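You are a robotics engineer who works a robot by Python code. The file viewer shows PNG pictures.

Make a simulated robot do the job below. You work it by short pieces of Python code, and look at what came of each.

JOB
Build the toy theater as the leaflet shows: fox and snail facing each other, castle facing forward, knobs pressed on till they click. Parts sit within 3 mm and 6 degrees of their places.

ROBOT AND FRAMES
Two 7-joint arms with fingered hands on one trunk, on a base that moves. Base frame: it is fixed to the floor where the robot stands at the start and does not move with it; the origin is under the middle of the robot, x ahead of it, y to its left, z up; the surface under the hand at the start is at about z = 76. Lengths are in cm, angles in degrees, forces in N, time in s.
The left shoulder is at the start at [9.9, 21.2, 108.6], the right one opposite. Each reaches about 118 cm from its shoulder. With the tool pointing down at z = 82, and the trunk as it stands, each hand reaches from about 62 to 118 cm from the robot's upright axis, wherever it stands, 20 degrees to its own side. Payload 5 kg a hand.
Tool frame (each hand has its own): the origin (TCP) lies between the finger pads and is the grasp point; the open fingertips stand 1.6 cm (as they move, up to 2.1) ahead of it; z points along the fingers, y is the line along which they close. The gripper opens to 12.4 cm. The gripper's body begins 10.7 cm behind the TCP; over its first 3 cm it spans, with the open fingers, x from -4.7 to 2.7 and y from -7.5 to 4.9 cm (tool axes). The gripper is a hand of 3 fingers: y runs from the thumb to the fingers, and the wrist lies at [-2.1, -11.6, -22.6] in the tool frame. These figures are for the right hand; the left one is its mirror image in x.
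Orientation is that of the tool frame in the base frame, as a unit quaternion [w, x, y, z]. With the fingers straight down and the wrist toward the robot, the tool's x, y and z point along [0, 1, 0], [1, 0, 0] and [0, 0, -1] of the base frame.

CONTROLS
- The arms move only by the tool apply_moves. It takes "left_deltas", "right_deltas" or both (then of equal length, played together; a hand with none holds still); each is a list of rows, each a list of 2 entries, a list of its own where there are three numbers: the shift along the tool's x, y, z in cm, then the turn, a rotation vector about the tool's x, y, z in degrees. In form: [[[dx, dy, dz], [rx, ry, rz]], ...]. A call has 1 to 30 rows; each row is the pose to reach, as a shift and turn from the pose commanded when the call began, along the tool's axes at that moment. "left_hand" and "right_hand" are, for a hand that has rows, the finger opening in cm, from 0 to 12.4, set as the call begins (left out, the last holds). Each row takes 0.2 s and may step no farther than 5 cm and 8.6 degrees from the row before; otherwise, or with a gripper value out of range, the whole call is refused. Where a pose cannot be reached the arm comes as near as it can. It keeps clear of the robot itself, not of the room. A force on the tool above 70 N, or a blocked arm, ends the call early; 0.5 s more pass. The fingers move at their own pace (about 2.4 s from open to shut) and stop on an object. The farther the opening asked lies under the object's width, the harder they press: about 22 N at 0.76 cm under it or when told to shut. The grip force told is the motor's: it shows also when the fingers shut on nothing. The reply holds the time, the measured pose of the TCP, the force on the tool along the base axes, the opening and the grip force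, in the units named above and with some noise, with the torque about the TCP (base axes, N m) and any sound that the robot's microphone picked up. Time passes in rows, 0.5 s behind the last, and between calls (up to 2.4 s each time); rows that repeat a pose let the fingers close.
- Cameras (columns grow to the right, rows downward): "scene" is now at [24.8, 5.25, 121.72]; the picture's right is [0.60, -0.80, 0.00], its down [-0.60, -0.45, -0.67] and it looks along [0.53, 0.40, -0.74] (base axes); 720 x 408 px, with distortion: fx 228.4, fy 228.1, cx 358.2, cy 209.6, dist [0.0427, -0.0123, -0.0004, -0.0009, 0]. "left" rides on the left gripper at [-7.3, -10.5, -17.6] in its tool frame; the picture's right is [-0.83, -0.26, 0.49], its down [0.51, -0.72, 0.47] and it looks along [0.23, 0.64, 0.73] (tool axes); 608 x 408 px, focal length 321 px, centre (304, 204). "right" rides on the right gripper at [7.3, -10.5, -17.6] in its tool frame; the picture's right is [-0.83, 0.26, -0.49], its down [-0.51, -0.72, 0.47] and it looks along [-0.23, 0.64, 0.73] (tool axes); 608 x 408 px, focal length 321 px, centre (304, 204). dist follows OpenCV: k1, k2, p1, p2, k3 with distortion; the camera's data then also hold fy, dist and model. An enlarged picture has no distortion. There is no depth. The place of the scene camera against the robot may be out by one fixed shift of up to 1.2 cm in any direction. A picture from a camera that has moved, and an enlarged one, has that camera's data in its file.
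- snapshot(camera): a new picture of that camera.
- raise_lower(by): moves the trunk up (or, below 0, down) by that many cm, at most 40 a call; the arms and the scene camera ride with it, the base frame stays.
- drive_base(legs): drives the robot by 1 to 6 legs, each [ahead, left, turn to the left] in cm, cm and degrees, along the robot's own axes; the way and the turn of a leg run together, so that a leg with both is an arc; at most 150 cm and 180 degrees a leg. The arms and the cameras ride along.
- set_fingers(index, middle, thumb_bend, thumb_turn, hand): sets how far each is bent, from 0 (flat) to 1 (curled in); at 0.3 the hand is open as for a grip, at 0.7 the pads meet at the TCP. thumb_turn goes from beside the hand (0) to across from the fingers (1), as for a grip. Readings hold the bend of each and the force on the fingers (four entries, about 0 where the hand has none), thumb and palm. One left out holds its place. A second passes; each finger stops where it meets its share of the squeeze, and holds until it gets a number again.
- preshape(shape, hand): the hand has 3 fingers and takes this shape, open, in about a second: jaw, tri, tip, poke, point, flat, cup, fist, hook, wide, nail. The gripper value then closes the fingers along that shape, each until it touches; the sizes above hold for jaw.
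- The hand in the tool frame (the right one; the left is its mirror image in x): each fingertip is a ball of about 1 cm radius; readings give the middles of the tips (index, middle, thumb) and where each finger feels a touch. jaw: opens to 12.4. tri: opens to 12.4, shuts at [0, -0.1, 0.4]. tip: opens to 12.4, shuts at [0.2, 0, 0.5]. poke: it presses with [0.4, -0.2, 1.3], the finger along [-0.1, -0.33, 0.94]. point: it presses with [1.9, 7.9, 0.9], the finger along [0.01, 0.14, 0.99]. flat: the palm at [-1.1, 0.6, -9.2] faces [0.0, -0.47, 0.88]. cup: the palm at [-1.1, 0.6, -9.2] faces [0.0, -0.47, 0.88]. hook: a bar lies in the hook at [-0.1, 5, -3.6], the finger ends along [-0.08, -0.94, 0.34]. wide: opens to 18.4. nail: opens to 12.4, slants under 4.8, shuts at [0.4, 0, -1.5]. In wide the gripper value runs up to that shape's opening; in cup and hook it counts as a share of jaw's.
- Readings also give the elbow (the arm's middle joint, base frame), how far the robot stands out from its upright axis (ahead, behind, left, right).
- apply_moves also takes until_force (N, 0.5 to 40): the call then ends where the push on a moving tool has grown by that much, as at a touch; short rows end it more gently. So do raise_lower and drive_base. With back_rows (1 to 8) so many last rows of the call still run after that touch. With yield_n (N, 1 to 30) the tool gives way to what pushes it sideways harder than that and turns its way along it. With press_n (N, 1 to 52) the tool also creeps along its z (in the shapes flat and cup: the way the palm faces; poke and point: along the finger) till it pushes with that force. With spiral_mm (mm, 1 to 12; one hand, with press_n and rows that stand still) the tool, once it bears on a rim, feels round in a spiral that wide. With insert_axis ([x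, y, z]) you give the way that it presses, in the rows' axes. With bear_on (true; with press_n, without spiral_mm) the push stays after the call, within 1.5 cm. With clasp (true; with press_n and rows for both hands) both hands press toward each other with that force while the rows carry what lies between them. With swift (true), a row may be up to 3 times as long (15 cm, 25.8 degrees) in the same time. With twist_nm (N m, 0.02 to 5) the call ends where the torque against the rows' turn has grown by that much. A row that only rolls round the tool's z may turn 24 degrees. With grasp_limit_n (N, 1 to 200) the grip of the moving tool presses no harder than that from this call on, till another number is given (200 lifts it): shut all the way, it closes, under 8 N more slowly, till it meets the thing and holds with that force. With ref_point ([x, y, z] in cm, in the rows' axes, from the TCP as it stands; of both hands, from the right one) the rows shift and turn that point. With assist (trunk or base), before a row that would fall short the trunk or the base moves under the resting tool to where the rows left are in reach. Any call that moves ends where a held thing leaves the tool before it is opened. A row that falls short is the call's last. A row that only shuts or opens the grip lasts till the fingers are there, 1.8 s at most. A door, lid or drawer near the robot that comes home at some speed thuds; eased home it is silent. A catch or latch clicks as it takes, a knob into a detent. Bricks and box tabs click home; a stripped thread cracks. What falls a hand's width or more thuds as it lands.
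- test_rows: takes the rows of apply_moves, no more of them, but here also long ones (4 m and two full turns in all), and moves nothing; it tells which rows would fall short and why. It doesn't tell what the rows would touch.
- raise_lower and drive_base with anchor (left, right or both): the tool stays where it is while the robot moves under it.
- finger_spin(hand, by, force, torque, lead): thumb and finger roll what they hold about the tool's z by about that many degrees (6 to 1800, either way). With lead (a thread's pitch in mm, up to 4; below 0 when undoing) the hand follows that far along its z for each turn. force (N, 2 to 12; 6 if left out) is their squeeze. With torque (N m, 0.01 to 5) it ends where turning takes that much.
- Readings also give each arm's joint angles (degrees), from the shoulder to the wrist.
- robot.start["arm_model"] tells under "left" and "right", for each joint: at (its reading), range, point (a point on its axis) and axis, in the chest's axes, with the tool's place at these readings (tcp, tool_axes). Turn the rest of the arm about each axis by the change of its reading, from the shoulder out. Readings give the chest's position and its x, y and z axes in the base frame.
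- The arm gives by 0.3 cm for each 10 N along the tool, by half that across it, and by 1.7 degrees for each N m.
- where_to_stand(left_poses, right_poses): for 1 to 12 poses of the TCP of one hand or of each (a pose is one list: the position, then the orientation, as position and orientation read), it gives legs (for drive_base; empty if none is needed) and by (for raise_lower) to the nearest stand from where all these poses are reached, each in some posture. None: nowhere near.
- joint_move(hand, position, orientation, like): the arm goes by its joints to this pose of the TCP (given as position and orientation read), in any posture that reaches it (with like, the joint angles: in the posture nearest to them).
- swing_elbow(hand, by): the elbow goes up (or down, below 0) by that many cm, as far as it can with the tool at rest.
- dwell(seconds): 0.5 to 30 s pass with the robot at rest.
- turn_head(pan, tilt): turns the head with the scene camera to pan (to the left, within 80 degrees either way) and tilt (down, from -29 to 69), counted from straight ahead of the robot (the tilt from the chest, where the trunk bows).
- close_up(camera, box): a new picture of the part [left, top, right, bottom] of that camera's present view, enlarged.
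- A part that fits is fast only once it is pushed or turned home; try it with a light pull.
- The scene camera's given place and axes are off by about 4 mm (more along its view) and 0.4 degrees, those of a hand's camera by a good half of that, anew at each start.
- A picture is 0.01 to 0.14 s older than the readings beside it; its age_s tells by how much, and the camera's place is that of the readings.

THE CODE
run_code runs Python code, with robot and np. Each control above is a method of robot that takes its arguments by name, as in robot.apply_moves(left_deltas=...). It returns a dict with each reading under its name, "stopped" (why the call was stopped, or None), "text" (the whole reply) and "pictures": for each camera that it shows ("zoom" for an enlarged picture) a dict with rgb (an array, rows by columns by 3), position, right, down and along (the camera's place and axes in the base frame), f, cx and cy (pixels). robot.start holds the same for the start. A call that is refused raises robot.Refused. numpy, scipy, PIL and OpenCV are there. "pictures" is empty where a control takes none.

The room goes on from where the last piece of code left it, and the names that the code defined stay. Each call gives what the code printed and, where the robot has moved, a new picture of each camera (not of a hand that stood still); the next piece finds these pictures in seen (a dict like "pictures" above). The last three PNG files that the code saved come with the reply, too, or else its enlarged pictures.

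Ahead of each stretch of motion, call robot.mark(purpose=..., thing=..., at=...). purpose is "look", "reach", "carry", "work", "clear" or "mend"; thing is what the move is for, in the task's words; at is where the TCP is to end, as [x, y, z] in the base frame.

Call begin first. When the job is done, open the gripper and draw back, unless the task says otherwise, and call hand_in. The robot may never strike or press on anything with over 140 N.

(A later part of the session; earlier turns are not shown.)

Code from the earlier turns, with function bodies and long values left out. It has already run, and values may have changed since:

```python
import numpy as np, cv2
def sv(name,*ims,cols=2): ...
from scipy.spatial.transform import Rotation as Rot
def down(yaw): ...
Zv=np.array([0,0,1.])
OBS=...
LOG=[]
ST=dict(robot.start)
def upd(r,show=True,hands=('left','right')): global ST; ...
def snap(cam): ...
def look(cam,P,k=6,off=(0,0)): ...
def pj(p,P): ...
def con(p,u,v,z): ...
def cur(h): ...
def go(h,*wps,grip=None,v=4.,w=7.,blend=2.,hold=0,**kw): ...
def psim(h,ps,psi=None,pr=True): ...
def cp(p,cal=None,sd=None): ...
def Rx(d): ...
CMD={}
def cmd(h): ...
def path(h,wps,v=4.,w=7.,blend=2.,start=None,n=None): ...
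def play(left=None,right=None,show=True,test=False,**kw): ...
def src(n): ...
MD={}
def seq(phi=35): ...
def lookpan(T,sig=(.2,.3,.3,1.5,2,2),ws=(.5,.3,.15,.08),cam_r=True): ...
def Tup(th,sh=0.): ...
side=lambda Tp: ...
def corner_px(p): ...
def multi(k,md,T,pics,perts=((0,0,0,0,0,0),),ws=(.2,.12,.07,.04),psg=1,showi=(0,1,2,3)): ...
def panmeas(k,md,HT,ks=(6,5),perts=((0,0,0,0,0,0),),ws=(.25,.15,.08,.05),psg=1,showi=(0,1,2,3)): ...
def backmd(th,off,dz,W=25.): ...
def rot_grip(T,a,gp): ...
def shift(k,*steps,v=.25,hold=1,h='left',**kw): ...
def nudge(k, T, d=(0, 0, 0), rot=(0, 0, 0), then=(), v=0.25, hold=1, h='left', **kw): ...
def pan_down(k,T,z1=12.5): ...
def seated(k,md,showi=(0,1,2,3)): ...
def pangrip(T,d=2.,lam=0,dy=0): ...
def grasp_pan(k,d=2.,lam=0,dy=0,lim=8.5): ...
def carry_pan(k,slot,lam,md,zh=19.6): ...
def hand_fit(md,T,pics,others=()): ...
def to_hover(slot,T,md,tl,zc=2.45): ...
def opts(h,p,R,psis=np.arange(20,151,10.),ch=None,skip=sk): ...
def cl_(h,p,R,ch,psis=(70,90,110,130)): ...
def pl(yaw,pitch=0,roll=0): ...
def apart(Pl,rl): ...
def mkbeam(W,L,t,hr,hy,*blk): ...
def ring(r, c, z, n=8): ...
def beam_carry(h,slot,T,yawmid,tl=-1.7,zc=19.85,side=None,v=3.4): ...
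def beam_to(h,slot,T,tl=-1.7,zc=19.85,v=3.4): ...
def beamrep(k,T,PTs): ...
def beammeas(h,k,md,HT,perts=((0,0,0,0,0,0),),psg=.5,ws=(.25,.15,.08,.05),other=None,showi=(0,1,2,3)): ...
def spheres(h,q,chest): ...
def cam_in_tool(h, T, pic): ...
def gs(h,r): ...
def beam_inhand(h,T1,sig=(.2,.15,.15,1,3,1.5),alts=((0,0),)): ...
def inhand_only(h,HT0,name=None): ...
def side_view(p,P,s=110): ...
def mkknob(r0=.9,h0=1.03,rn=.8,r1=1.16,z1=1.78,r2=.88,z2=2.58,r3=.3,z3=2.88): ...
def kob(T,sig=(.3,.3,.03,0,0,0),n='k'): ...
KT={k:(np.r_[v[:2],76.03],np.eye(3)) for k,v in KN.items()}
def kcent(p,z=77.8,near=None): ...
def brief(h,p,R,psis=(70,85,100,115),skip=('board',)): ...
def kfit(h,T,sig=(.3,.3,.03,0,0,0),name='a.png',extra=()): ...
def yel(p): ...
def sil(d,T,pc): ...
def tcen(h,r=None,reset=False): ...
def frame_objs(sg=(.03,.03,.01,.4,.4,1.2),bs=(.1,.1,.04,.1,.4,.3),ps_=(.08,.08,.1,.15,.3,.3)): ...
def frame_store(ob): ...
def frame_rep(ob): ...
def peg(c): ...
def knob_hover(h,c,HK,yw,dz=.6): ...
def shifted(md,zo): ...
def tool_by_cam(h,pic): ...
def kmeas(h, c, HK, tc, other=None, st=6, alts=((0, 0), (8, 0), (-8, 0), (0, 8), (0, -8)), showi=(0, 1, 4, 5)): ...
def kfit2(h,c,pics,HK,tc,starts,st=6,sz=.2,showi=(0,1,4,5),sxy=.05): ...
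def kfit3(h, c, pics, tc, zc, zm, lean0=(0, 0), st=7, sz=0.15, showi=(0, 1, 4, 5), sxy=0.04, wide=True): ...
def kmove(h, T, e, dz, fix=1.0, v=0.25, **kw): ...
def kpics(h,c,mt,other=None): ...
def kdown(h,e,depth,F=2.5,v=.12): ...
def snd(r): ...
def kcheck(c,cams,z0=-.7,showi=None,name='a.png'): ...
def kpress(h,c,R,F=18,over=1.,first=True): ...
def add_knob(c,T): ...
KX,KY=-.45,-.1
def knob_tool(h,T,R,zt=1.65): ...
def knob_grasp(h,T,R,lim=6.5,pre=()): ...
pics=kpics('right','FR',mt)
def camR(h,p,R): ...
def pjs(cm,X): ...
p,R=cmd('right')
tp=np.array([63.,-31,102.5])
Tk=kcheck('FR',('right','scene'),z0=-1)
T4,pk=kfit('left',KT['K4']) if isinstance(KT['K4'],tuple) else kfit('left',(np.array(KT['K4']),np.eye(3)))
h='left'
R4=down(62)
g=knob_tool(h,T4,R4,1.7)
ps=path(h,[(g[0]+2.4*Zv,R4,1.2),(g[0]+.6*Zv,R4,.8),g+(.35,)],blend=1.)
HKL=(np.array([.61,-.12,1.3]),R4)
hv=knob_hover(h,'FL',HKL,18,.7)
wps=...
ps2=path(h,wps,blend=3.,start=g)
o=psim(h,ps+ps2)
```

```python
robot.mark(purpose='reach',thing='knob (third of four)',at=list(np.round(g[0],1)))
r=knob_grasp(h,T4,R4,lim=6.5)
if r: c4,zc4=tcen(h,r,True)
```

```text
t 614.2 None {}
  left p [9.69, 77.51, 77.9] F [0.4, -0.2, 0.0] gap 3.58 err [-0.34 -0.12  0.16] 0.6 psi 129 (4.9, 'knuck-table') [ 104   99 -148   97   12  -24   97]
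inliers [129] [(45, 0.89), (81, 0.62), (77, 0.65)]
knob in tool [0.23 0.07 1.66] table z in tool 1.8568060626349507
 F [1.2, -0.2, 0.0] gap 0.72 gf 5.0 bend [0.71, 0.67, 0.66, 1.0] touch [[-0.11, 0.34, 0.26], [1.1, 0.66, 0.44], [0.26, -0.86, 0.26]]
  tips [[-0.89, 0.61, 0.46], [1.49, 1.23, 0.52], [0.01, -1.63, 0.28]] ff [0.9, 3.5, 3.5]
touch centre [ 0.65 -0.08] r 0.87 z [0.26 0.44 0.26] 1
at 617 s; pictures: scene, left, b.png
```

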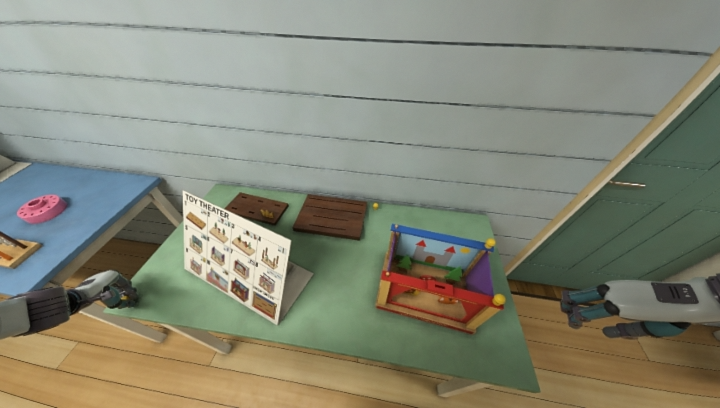

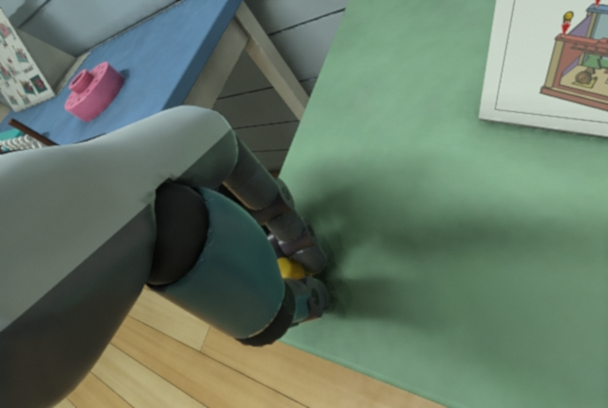

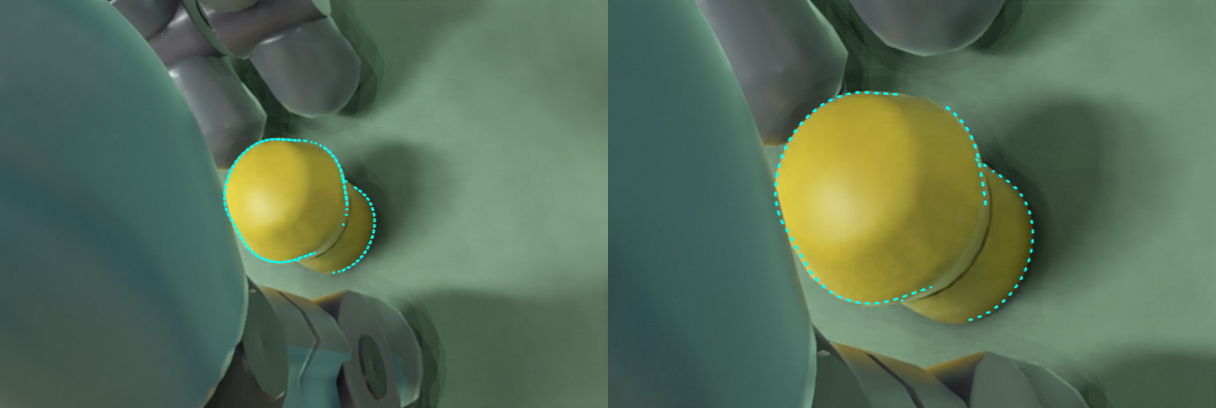

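```python
robot.mark(purpose='carry',thing='knob (third of four) to the front left peg',at=list(np.round(hv[0],1)))
p,R=cmd(h);r=go(h,(p+[0,0,3.0],R,1.0),blend=1.);gs(h,r);c4,zc4=tcen(h,r,True);print(ST['chest position'],ST['robot x, y, heading'])
ps2=path(h,wps[1:],blend=3.);print(len(ps2));o=psim(h,ps2);print(play(left=ps2[:30],test=True))
sv([look(h,cur(h)[0],5)['rgb']],'a.png') if False else None
```

```text
t 618.5 None {}
  left p [10.0, 77.49, 80.77] F [0.0, -0.3, 0.5] gap 0.67 err [-0.11 -0.13 -0.01] 0.1 psi 128 (7.9, 'knuck-table') [  90  100 -132  100   17  -25   93]
 F [0.0, -0.3, 0.5] gap 0.67 gf 5.7 bend [0.71, 0.68, 0.66, 1.0] touch [[-0.11, 0.32, 0.43], [1.23, 0.56, 0.38], [0.32, -0.91, 0.31]]
  tips [[-0.89, 0.61, 0.46], [1.49, 1.23, 0.52], [0.01, -1.63, 0.28]] ff [0.7, 4.1, 3.9]
touch centre [ 0.66 -0.1 ] r 0.88 z [0.43 0.38 0.31] 1
[12.74, -5.77, 138.2] [14.58, -5.31, 27.6]
33
unreach 0 min (0.4, 'tip-postFL') psi [126, 120, 114, 108, 100, 88, 80, 74, 74, 74, 74] end q [  69.   29.  -91.  137.   26. -100.   91.] marg 4
every row is in reach
left fingertips at the last pose, as now bent (base frame): [[53.7, 8.3, 100.2], [53.6, 10.7, 100.2], [51.3, 8.4, 100.4]]
at 619 s; pictures: scene, left
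```

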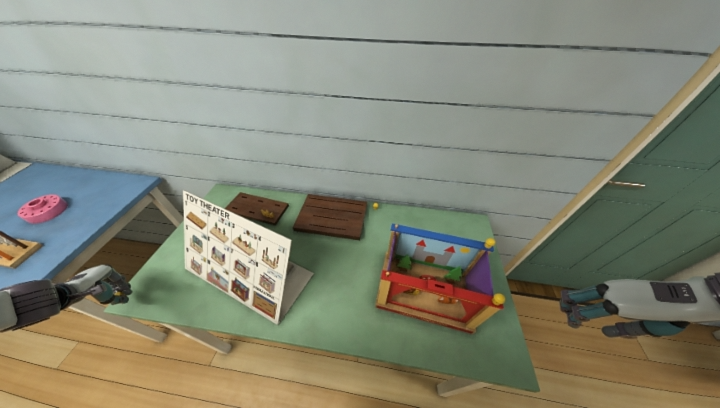

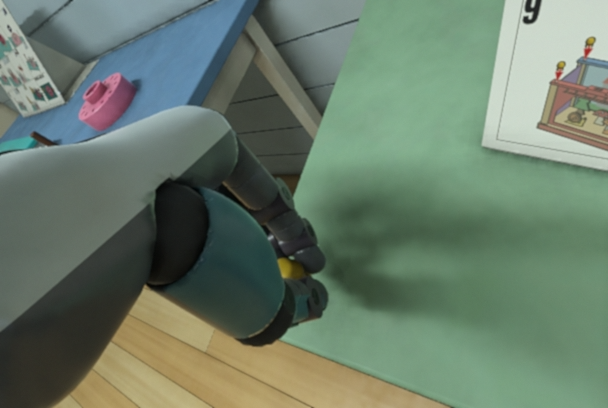

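```python
hv=knob_hover(h,'FL',(np.r_[c4,1.3],R),18,.9)
wps=[(np.array([11,78,93.]),down(62),4.),(np.array([24,70,106.]),down(50),4.7),(np.array([44,50,110.]),down(32),4.7),(np.array([54,22,107.]),down(20),4.7),(hv[0]+2.5*Zv,hv[1],3.),hv+(1.,)]
ps2=path(h,wps,blend=2.5);print(len(ps2));o=psim(h,ps2)
assert len(ps2)<=30
t=play(left=ps2,test=True);print(t);assert 'every row is in reach' in t
r=play(left=ps2);gs(h,r);c4,zc4=tcen(h,r,True)
pics=kpics(h,'FL',np.r_[c4,1.2],other='right')
T,mt,ln,e=kfit3(h,'FL',pics,c4,zc4,1.2,wide=True)
```

```text
30
unreach 0 min (0.6, 'tip-postFL') psi [126, 120, 114, 108, 96, 84, 78, 74, 74, 74] end q [  69.   29.  -91.  137.   26. -100.   91.] marg 4
every row is in reach
left fingertips at the last pose, as now bent (base frame): [[53.7, 8.2, 99.2], [53.6, 10.6, 99.2], [51.3, 8.3, 99.4]]
t 620.8 stopped in row 9 (left hand): the held thing left the tool; the commanded pose is now the measured one {'heard': 'thud, thud, thud, thud'}
  left p [20.13, 72.06, 102.34] F [-0.5, 0.2, -0.2] gap 0.0 err [-32.77  63.25   2.49] 35.2 psi 107 (15.1, 'knuck-leaf') [ 78 108 -94 120  50 -42  58]
 F [-0.5, 0.2, -0.2] gap 0.0 gf 0.1 bend [0.7, 0.7, 0.69, 1.0] touch None
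  tips [[-0.89, 0.61, 0.46], [1.57, 0.7, 0.49], [0.0, -1.19, 0.26]] ff [0.0, 0.1, 0.1]
numpy/_core/fromnumeric.py:3860: RuntimeWarning: Mean of empty slice.
  return _methods._mean(a, axis=axis, dtype=dtype,
Traceback (most recent call last):
  File "code325", line 6, in <module>
    r=play(left=ps2);gs(h,r);c4,zc4=tcen(h,r,True)
                                    ~~~~^^^^^^^^^^
  File "code300", line 5, in tcen
    P=np.mean(TOUCH[h][-5:],0);A=2*(P[1:,:2]-P[0,:2]);b=(P[1:,:2]**2).sum(1)-(P[0,:2]**2).sum();c=np.linalg.solve(A,b);print('touch centre',c,'r %.2f'%np.linalg.norm(P[0,:2]-c),'z',P[:,2],len(TOUCH[h]));return c,P[:,2].mean()
                                    ~^^^^^^^
IndexError: invalid index to scalar variable.
at 621 s; pictures: scene, left
```

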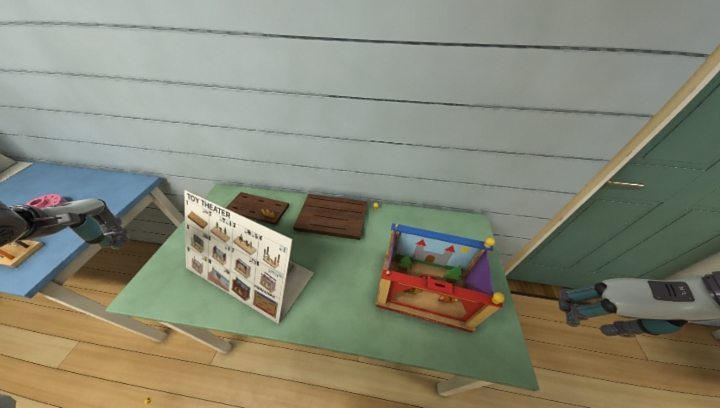

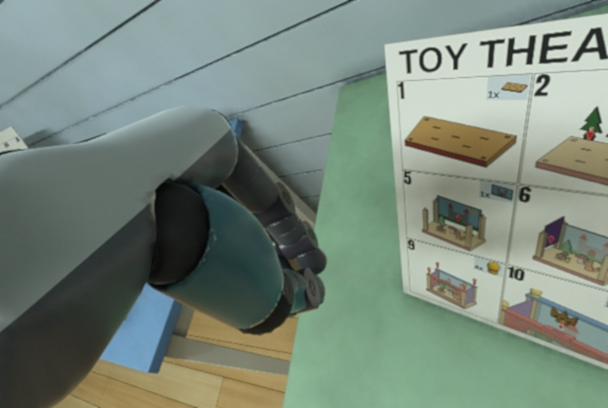

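```python
s=robot.snapshot(camera='scene')['pictures']['scene'];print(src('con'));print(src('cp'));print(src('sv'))
z=robot.close_up(camera='scene',box=[60,300,252,408])['pictures']['zoom']
from PIL import Image
Image.fromarray(s['rgb']).save('a.png');Image.fromarray(z['rgb']).save('b.png')
print(s['position'],ST['chest position'])
print(r['text'])
```

```text
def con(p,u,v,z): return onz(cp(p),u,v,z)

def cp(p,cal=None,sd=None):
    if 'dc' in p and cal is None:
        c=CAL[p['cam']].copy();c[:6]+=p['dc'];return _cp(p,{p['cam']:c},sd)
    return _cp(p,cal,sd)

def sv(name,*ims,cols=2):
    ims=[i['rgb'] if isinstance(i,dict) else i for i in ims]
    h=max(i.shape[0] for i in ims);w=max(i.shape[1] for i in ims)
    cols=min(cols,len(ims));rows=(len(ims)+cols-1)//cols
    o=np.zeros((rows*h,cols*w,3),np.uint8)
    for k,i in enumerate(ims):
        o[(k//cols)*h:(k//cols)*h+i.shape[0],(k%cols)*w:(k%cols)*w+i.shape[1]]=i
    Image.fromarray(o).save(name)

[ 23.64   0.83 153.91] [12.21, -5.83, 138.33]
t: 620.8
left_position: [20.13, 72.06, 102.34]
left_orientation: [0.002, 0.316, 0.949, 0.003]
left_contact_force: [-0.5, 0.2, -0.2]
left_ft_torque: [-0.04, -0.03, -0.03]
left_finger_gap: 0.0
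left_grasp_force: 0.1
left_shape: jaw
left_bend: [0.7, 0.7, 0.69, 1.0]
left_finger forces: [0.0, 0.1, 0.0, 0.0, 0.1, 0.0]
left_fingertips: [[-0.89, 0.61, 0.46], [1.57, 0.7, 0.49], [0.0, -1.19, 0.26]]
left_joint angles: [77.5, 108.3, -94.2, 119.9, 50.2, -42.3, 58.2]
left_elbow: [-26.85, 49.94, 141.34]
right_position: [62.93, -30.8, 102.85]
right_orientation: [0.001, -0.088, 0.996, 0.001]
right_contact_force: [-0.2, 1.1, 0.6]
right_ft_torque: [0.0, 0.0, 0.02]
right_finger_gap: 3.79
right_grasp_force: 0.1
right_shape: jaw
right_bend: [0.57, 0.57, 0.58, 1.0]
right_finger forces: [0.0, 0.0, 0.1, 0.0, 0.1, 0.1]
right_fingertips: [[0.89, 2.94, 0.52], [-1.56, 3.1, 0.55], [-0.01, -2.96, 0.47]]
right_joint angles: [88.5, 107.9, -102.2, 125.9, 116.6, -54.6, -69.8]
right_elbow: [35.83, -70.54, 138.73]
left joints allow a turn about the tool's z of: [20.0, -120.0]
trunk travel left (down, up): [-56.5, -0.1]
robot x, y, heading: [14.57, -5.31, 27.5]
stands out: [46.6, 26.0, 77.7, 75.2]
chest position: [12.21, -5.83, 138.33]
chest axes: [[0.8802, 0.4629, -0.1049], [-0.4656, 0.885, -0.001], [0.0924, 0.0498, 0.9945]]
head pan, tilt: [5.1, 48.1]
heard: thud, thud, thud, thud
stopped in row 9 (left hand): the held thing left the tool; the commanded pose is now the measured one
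at 622 s; pictures: a.png, b.png
```

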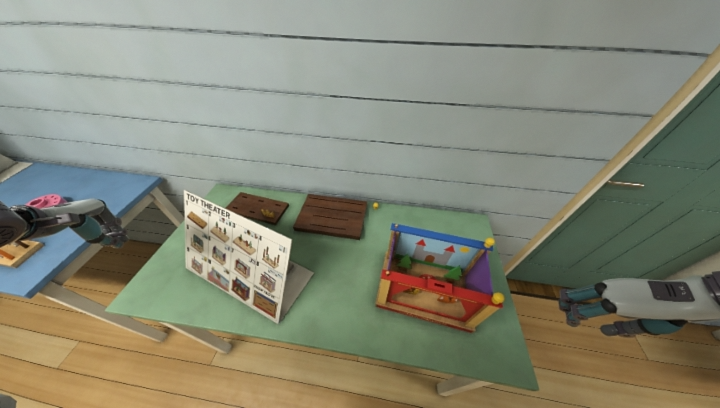

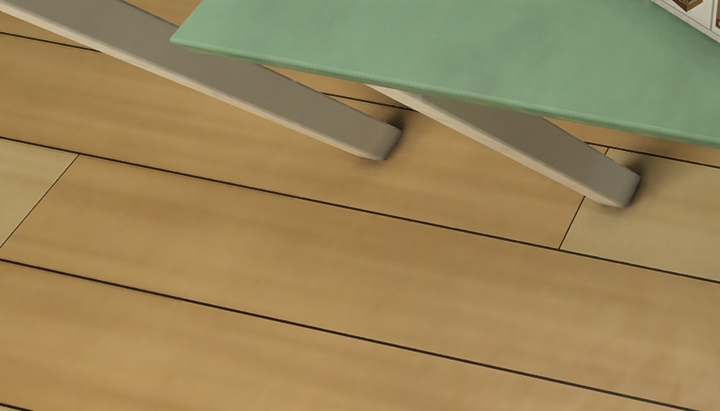

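```python
sp=r['pictures']['scene'];print([np.round(con(sp,147,401,z),1) for z in (1,20,40,60,76)])
robot.mark(purpose='mend',thing='find the knob that fell to the floor',at=list(np.round(cur('left')[0],1)))
r=robot.turn_head(pan=65,tilt=62);upd(r);print(r['text'][-300:])
```

```text
Traceback (most recent call last):
  File "code327", line 1, in <module>
    sp=r['pictures']['scene'];print([np.round(con(sp,147,401,z),1) for z in (1,20,40,60,76)])
       ~~~~~~~~~~~~~^^^^^^^^^
KeyError: 'scene'
at 622 s; pictures: none, as the robot has not moved
```

```python
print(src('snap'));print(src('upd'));sp=snap('scene');print([np.round(con(sp,147,401,z),1) for z in (1,20,40,60,76)])
robot.mark(purpose='mend',thing='find the knob that fell to the floor',at=list(np.round(cur('left')[0],1)))
r=robot.turn_head(pan=65,tilt=62);upd(r);print(r['text'][-300:])
```

```text
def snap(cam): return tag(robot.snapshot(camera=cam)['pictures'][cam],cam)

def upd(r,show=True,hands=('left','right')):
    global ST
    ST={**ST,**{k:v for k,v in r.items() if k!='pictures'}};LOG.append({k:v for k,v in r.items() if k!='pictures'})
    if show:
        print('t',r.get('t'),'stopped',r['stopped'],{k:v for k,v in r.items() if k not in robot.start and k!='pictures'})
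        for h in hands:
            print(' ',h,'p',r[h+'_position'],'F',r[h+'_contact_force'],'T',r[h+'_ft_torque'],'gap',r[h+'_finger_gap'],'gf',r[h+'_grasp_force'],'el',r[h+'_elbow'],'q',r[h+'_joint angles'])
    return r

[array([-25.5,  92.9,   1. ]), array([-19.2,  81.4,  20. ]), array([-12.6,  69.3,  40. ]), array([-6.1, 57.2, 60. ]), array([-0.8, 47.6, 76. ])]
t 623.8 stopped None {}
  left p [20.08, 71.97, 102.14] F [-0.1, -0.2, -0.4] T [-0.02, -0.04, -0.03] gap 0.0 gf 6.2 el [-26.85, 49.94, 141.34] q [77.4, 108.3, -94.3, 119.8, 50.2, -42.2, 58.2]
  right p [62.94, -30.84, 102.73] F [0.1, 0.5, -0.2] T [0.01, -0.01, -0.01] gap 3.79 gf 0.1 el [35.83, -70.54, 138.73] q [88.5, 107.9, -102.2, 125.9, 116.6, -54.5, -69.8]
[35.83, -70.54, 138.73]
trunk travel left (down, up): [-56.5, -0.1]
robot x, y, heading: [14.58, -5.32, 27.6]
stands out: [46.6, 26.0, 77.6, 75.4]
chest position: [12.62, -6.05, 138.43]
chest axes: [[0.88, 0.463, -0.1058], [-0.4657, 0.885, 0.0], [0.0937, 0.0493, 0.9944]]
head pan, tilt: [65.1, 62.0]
at 624 s; pictures: scene
```

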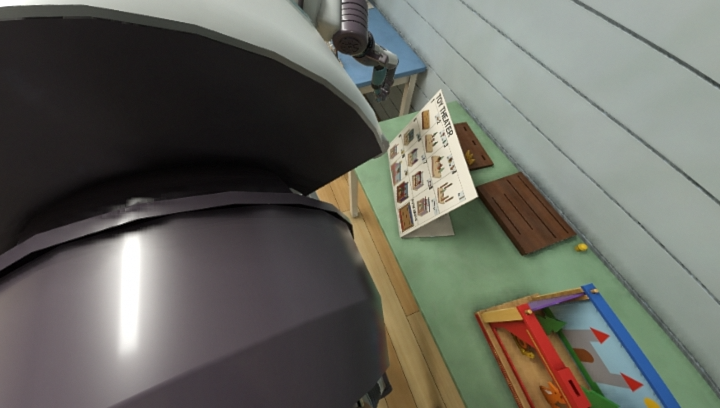

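```python
rp=snap('right');print(np.round(pj(cp(rp),[[-25,93,1],[-50,100,1],[-40,60,1],[-20,40,1],[-60,140,1]])))
zs=[robot.close_up(camera='right',box=b)['pictures']['zoom'] for b in ([0,0,152,102],[130,0,282,102],[0,90,152,192],[130,90,282,192])]
sv('a.png',*zs);sv('b.png',rp,snap('left'));sv('c.png',*[robot.start['pictures'][k] for k in robot.start['pictures']])
```

```text
[[173.  52.]
 [143.  16.]
 [ 96.  52.]
 [ 97.  99.]
 [178. -10.]]
at 624 s; pictures: a.png, b.png, c.png
```

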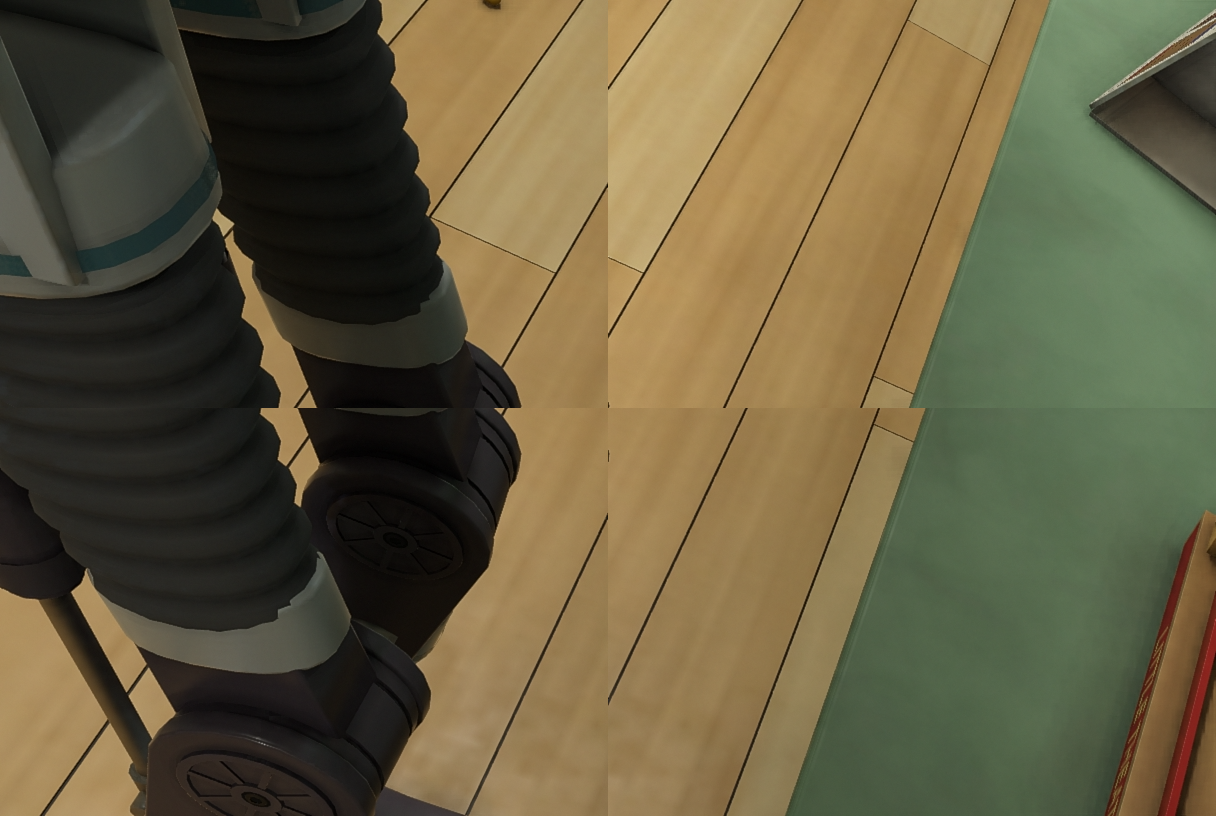

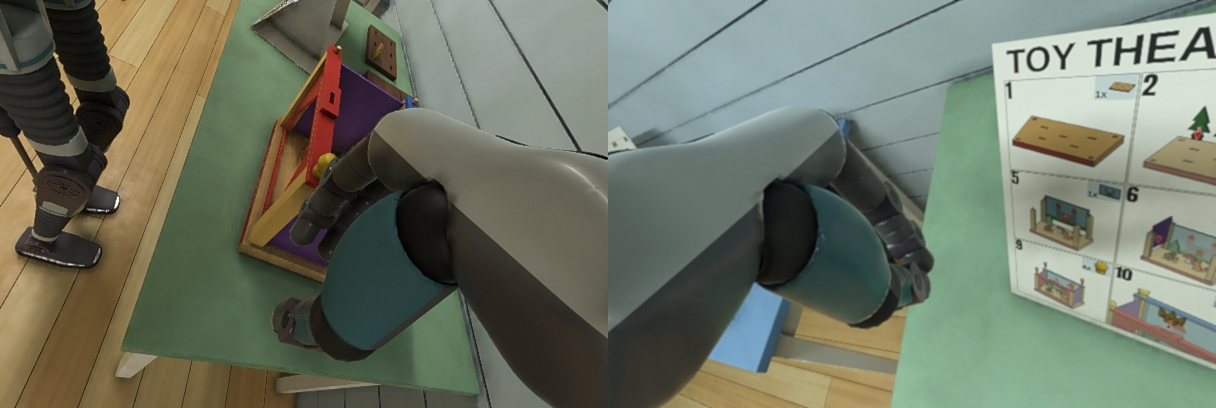

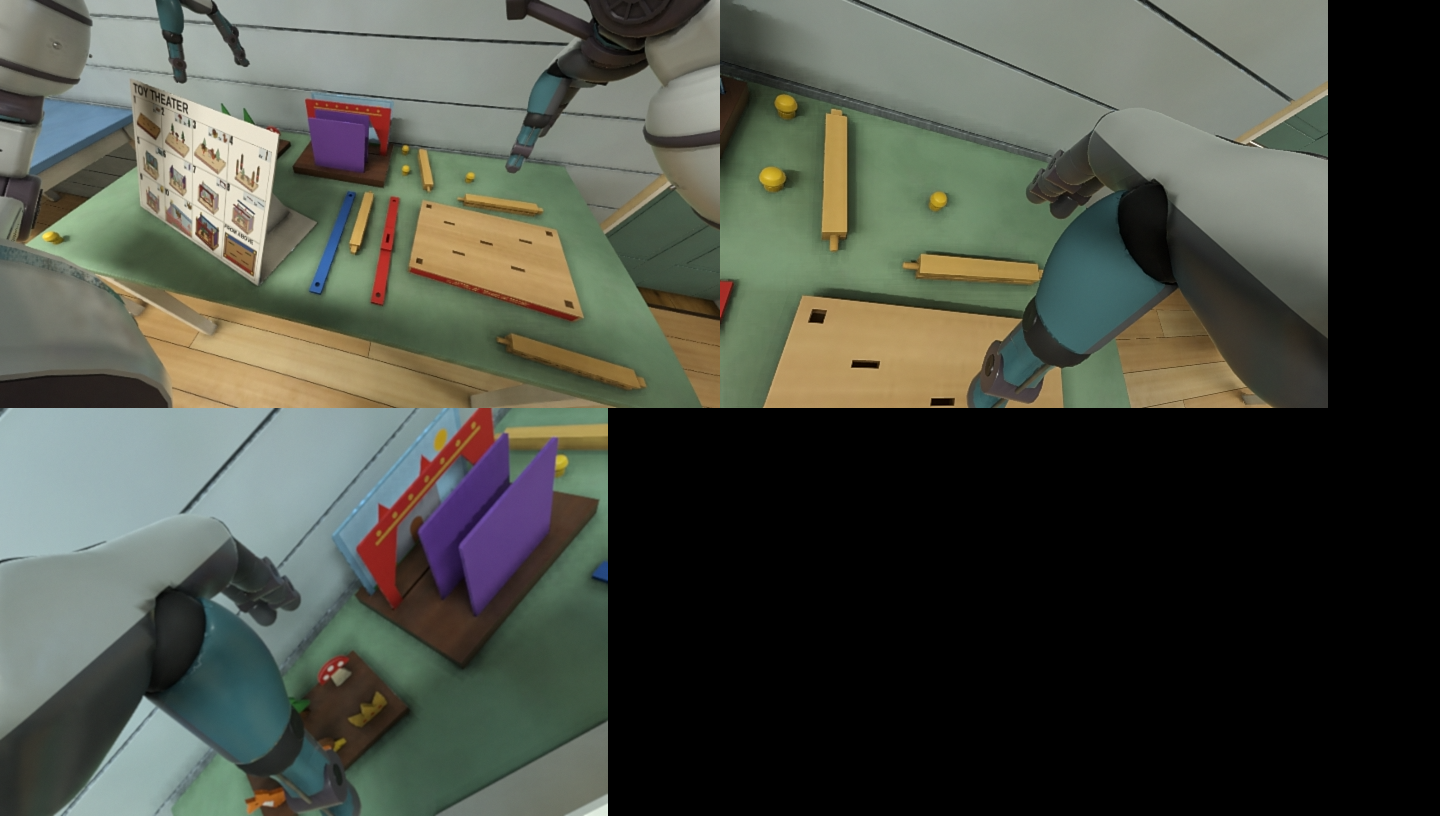

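```python
z=robot.close_up(camera='right',box=[85,0,161,51])['pictures']['zoom'];sv('a.png',z)
print(np.round(con(rp,123,0.5,1),1),np.round(con(rp,123,2,0),1))
for k,b in OBS.items(): print(k,b)
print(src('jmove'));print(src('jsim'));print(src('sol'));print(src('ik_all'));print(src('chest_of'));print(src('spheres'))
```

```text
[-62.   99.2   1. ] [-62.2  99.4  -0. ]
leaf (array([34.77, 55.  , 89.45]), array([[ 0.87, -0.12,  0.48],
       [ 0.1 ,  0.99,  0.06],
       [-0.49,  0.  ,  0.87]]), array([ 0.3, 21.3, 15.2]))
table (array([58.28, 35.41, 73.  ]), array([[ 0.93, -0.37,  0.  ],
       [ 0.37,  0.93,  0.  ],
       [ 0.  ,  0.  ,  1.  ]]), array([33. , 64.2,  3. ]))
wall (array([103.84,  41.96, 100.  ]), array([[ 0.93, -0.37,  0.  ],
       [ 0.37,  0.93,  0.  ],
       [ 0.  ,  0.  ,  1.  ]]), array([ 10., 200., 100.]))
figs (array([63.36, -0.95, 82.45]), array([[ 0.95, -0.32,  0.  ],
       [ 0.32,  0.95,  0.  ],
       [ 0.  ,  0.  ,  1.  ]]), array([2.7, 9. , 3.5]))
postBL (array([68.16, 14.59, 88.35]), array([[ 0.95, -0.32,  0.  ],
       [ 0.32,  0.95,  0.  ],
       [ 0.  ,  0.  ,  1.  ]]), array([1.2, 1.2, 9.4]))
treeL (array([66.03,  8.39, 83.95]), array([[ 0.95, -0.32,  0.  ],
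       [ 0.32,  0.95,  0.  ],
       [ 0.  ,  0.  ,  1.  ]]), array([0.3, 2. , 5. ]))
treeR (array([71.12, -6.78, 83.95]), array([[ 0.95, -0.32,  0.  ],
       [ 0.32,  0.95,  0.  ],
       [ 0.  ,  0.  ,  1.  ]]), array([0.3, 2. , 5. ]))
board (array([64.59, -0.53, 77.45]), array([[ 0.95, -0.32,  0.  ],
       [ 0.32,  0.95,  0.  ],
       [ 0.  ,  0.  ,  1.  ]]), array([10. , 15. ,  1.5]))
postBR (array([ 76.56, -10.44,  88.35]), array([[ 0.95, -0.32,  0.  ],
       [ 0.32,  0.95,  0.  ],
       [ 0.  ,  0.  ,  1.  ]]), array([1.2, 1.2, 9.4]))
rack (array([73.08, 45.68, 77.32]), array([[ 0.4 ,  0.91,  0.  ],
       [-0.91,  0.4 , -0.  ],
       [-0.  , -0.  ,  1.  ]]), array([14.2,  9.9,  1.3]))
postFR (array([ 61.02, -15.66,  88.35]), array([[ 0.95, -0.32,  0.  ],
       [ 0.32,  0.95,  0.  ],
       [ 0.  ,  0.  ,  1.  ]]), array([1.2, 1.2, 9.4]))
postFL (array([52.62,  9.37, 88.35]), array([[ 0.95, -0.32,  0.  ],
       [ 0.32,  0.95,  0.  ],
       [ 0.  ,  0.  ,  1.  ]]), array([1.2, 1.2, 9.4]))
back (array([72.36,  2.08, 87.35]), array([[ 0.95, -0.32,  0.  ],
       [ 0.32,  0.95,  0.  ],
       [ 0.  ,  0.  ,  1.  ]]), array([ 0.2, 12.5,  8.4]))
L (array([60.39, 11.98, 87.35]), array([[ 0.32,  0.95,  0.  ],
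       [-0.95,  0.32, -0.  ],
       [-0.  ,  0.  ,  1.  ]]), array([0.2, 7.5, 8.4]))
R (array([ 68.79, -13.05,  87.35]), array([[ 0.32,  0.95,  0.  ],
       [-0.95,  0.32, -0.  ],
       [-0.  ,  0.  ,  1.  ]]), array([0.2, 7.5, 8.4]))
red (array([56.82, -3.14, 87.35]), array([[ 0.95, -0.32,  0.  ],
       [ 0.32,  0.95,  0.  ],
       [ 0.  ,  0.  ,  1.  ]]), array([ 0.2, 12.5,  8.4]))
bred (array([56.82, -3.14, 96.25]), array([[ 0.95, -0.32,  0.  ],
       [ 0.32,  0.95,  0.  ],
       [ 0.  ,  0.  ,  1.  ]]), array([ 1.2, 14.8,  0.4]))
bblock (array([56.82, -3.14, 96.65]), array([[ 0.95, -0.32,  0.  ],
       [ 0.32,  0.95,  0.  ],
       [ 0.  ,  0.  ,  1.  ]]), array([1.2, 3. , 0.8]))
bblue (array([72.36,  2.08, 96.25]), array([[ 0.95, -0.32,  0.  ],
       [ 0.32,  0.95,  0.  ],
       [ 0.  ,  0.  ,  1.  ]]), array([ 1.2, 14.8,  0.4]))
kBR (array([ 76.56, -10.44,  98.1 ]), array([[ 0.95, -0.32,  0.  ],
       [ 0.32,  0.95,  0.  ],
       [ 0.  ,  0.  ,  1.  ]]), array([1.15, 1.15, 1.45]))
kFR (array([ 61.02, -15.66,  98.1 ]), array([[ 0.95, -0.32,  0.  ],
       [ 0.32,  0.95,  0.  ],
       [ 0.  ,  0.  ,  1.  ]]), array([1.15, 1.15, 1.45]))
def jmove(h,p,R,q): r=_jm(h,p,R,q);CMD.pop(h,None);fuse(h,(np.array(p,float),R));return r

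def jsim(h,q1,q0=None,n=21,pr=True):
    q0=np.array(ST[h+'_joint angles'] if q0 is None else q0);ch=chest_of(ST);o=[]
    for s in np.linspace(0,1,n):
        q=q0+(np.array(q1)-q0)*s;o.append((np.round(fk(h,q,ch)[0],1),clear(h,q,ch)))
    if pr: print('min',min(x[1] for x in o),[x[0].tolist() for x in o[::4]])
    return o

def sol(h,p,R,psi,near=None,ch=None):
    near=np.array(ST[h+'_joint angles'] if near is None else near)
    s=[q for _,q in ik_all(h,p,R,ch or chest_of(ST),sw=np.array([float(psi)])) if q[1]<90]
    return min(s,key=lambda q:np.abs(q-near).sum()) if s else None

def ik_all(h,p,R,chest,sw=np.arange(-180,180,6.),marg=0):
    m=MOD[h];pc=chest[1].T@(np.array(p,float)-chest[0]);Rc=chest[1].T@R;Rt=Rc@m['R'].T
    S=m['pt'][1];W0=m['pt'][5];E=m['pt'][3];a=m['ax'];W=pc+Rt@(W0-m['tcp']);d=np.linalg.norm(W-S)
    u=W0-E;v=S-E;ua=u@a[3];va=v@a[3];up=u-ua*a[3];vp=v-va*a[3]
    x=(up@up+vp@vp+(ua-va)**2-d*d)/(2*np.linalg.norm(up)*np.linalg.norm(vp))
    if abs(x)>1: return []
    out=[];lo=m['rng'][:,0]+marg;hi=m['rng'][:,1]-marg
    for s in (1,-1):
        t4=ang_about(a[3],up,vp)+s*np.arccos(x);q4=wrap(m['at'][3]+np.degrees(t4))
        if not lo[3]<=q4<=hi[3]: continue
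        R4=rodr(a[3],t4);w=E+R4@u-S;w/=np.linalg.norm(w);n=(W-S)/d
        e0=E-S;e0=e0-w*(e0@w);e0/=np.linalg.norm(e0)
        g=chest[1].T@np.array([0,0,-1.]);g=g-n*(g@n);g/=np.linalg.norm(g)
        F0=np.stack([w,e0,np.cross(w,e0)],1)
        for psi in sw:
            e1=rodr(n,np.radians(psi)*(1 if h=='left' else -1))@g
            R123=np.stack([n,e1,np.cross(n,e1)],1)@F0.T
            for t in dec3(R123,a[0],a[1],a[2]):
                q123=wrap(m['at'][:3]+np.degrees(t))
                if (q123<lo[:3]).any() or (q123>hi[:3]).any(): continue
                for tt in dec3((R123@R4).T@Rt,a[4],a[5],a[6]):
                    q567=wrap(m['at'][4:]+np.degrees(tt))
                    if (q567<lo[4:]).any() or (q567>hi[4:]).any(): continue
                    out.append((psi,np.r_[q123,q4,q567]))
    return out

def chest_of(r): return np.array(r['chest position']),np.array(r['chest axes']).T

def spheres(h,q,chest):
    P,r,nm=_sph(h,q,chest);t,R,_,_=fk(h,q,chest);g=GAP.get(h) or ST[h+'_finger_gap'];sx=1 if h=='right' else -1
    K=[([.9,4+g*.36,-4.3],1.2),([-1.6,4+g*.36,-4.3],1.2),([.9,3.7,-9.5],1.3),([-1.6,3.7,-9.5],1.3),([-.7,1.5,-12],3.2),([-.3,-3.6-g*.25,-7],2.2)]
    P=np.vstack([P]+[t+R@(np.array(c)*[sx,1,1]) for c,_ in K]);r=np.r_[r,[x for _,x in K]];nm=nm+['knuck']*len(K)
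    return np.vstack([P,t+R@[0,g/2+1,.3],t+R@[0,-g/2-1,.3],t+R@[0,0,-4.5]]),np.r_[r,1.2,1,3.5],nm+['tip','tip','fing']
at 624 s; pictures: a.png
```

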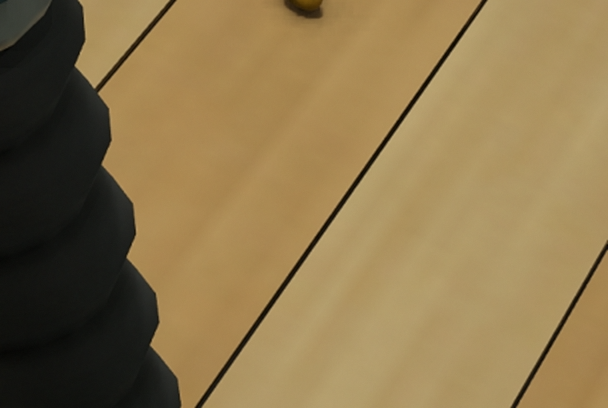

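```python
def quat(R): q=Rot.from_matrix(R).as_quat();return [q[3],q[0],q[1],q[2]]
def uv(P): return np.round([.93*P[0]+.37*P[1],-.37*P[0]+.93*P[1]])
KF=np.array([-62.,99.2,1.1])
print('blue table corners',[(np.round(con(sp,a,b,74)),uv(con(sp,a,b,74))) for a,b in ((33,297),(160,178),(0,293))])
print('blue leg foot',np.round(con(sp,162,340,0)),uv(con(sp,162,340,0)),'green leg foot',np.round(con(sp,226,352,0)),uv(con(sp,226,352,0)))
cm=camR('right',np.array([61.03,-16.34,99.77]),down(196))
def fl(cm,u,v,z=0):
    d=cm['along']+cm['right']*(u-304)/321+cm['down']*(v-204)/321;return cm['position']+d*(z-cm['position'][2])/d[2]
for nm,(a,b) in dict(leg=(230,93),bin=(325,98),wall0=(195,12),wall1=(310,75),wall2=(375,105),floorL=(0,0),floorL2=(0,200),f3=(190,200)).items(): P=fl(cm,a,b);print(nm,np.round(P),uv(P))
for hh in ('left','right'):
  for yw in (90,130,170):
    w=robot.where_to_stand(**{hh+'_poses':[list(KF+[0,0,1])+quat(down(yw)),list(KF+[0,0,12])+quat(down(yw))]});print(hh,yw,w['text'][:400])
print(robot.start['chest position'],robot.start['chest axes'],robot.start['trunk travel left (down, up)'],robot.start['stands out'])
print(sorted({(tuple(np.round(l['chest position'],0)),tuple(np.round(l['chest axes'][0],2)),tuple(np.round(l['trunk travel left (down, up)']))) for l in LOG if 'chest position' in l},key=lambda x:x[0][2])[:12])
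```

```text
blue table corners [(array([ -8., 109.,  74.]), array([ 33., 105.])), (array([ 47., 137.,  74.]), array([ 95., 110.])), (array([-14., 121.,  74.]), array([ 31., 117.]))]
blue leg foot [ -7. 115.   0.] [ 36. 110.] green leg foot [ 8. 79.  0.] [37. 70.]
leg [-58. -83.   0.] [-84. -56.]
bin [-120.  -50.    0.] [-130.   -2.]
wall0 [ -88. -138.    0.] [-133.  -95.]
wall1 [-127.  -69.    0.] [-144.  -17.]
wall2 [-162.  -22.    0.] [-159.   39.]
floorL [  -2. -162.    0.] [ -62. -150.]
floorL2 [ 50. -85.   0.] [ 15. -97.]
f3 [  6. -49.   0.] [-13. -48.]
left 90 legs: [[-30.0, 60.0, 0.0]]
by: -50.0
left 130 legs: [[-15.0, 60.0, 0.0]]
by: -50.0
left 170 legs: [[-15.0, 60.0, 0.0]]
by: -50.0
right 90 legs: [[-60.0, 105.0, 0.0]]
by: -50.0
right 130 legs: [[-45.0, 97.5, 0.0]]
by: -50.0
right 170 legs: [[-37.5, 105.0, 0.0]]
by: -50.0
[8.28, 0.12, 109.76] [[0.8074, 0.0, -0.59], [0.0, 1.0, 0.0], [0.59, 0.0, 0.8074]] [-27.5, 28.8] [81.2, 29.7, 76.6, 43.5]
[((np.float64(11.0), np.float64(2.0), np.float64(131.0)), (np.float64(0.87), np.float64(0.35), np.float64(-0.34)), (np.float64(-50.0), np.float64(7.0))), ((np.float64(11.0), np.float64(2.0), np.float64(131.0)), (np.float64(0.87), np.float64(0.35), np.float64(-0.35)), (np.float64(-50.0), np.float64(7.0))), ((np.float64(11.0), np.float64(2.0), np.float64(132.0)), (np.float64(0.87), np.float64(0.35), np.float64(-0.35)), (np.float64(-50.0), np.float64(7.0))), ((np.float64(11.0), np.float64(2.0), np.float64(132.0)), (np.float64(0.87), np.float64(0.35), np.float64(-0.34)), (np.float64(-50.0), np.float64(7.0))), ((np.float64(3.0), np.float64(-0.0), np.float64(132.0)), (np.float64(0.94), np.float64(-0.0), np.float64(-0.35)), (np.float64(-50.0), np.float64(7.0))), ((np.float64(13.0), np.float64(-6.0), np.float64(138.0)), (np.float64(0.88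), np.float64(0.46), np.float64(-0.14)), (np.float64(-56.0), np.float64(0.0))), ((np.float64(13.0), np.float64(-6.0), np.float64(138.0)), (np.float64(0.88), np.float64(0.46), np.float64(-0.12)), (np.float64(-56.0), np.float64(-0.0))), ((np.float64(7.0), np.float64(1.0), np.float64(138.0)), (np.float64(0.92), np.float64(0.36), np.float64(-0.14)), (np.float64(-56.0), np.float64(0.0))), ((np.float64(0.0), np.float64(0.0), np.float64(138.0)), (np.float64(0.98), np.float64(0.14), np.float64(-0.13)), (np.float64(-56.0), np.float64(0.0))), ((np.float64(0.0), np.float64(0.0), np.float64(138.0)), (np.float64(0.98), np.float64(0.14), np.float64(-0.14)), (np.float64(-56.0), np.float64(0.0))), ((np.float64(12.0), np.float64(-6.0), np.float64(138.0)), (np.float64(0.88), np.float64(0.46), np.float64(-0.1)), (np.float64(-56.0), np.float64(-0.0))), ((np.float64(7.0), np.float64(1.0), np.float64(138.0)), (np.float64(0.92), np.float64(0.37), np.float64(-0.13)), (np.float64(-56.0), np.float64(0.0)))]
at 624 s; pictures: scene
```

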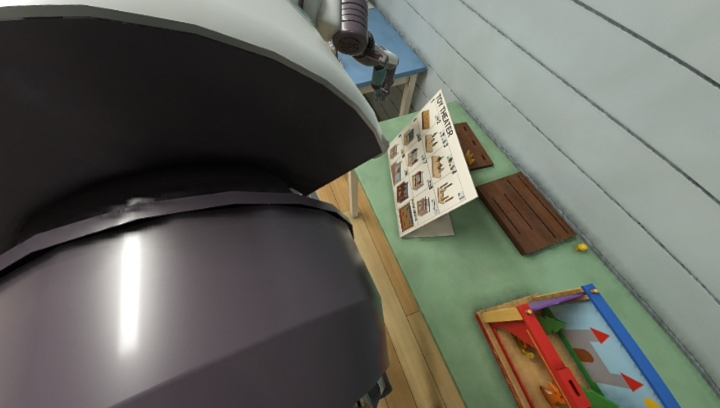

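```python
robot.mark(purpose='mend',thing='fetch the knob that fell to the floor',at=[-62,99,2])
r=robot.drive_base(legs=[[-35,10,10],[8,32,52]]);upd(r);CMD.clear();print(r['robot x, y, heading'],r.get('heard'))
r=robot.turn_head(pan=15,tilt=48);upd(r,False)
sp2=snap('scene');print(np.round(pj(cp(sp2),KF)))
```

```text
t 629.5 stopped None {}
  left p [-109.64, 46.41, 102.1] F [-0.7, -0.3, -0.1] T [0.01, 0.02, -0.01] gap 0.0 gf 6.7 el [-111.85, -5.63, 141.45] q [77.4, 108.2, -94.4, 119.8, 50.1, -42.2, 58.3]
  right p [1.37, 36.1, 102.79] F [0.2, 0.4, -0.7] T [0.02, 0.01, 0.0] gap 3.79 gf 0.1 el [23.74, -6.6, 138.93] q [88.5, 107.9, -102.2, 125.9, 116.6, -54.5, -69.8]
[-43.91, 4.86, 89.8] None
[365. 264.]
at 631 s; pictures: scene, right, left
```

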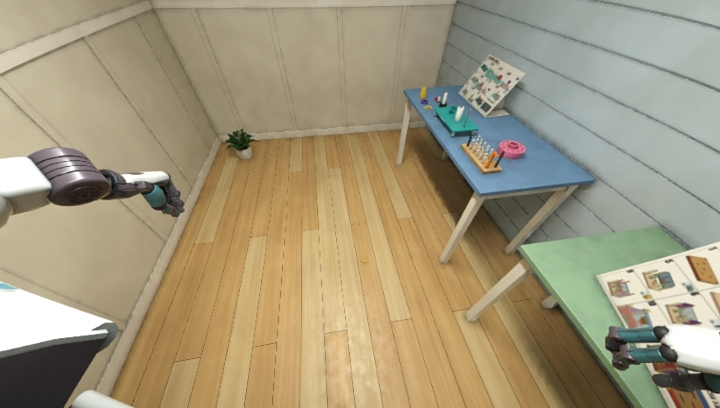

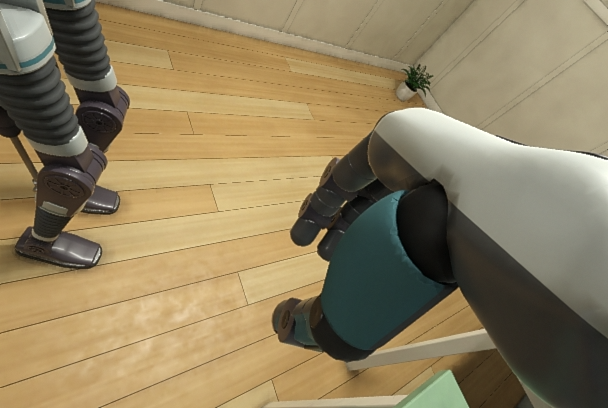

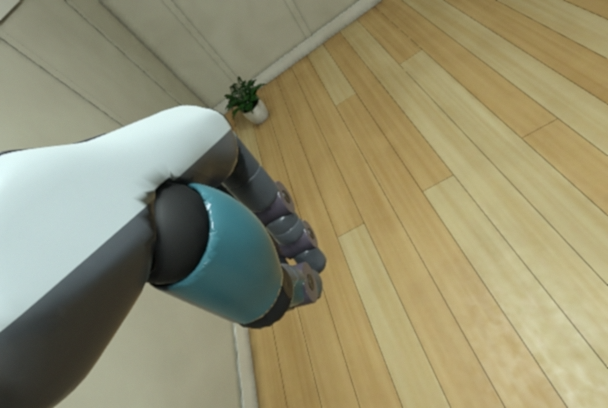

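```python
KF=con(sp2,364.5,260.5,1.1);print(KF)
z=look('scene',KF,6);z2=look('scene',KF,14);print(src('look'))
zl=look('left',KF,6);print(np.round(pj(cp(snap('left')),KF)))
sv('a.png',z,z2,zl);print(MD['knob'].keys() if isinstance(MD['knob'],dict) else type(MD['knob']));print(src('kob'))
print('wall',[uv(con(sp2,a,b,0)) for a,b in ((110,400),(222,140))])
```

```text
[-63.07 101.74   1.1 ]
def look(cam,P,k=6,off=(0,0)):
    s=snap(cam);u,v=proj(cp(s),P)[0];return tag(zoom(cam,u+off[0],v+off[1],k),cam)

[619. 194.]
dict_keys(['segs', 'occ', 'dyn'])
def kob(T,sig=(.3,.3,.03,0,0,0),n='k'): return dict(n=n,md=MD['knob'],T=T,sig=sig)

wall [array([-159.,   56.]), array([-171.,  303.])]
at 631 s; pictures: a.png
```

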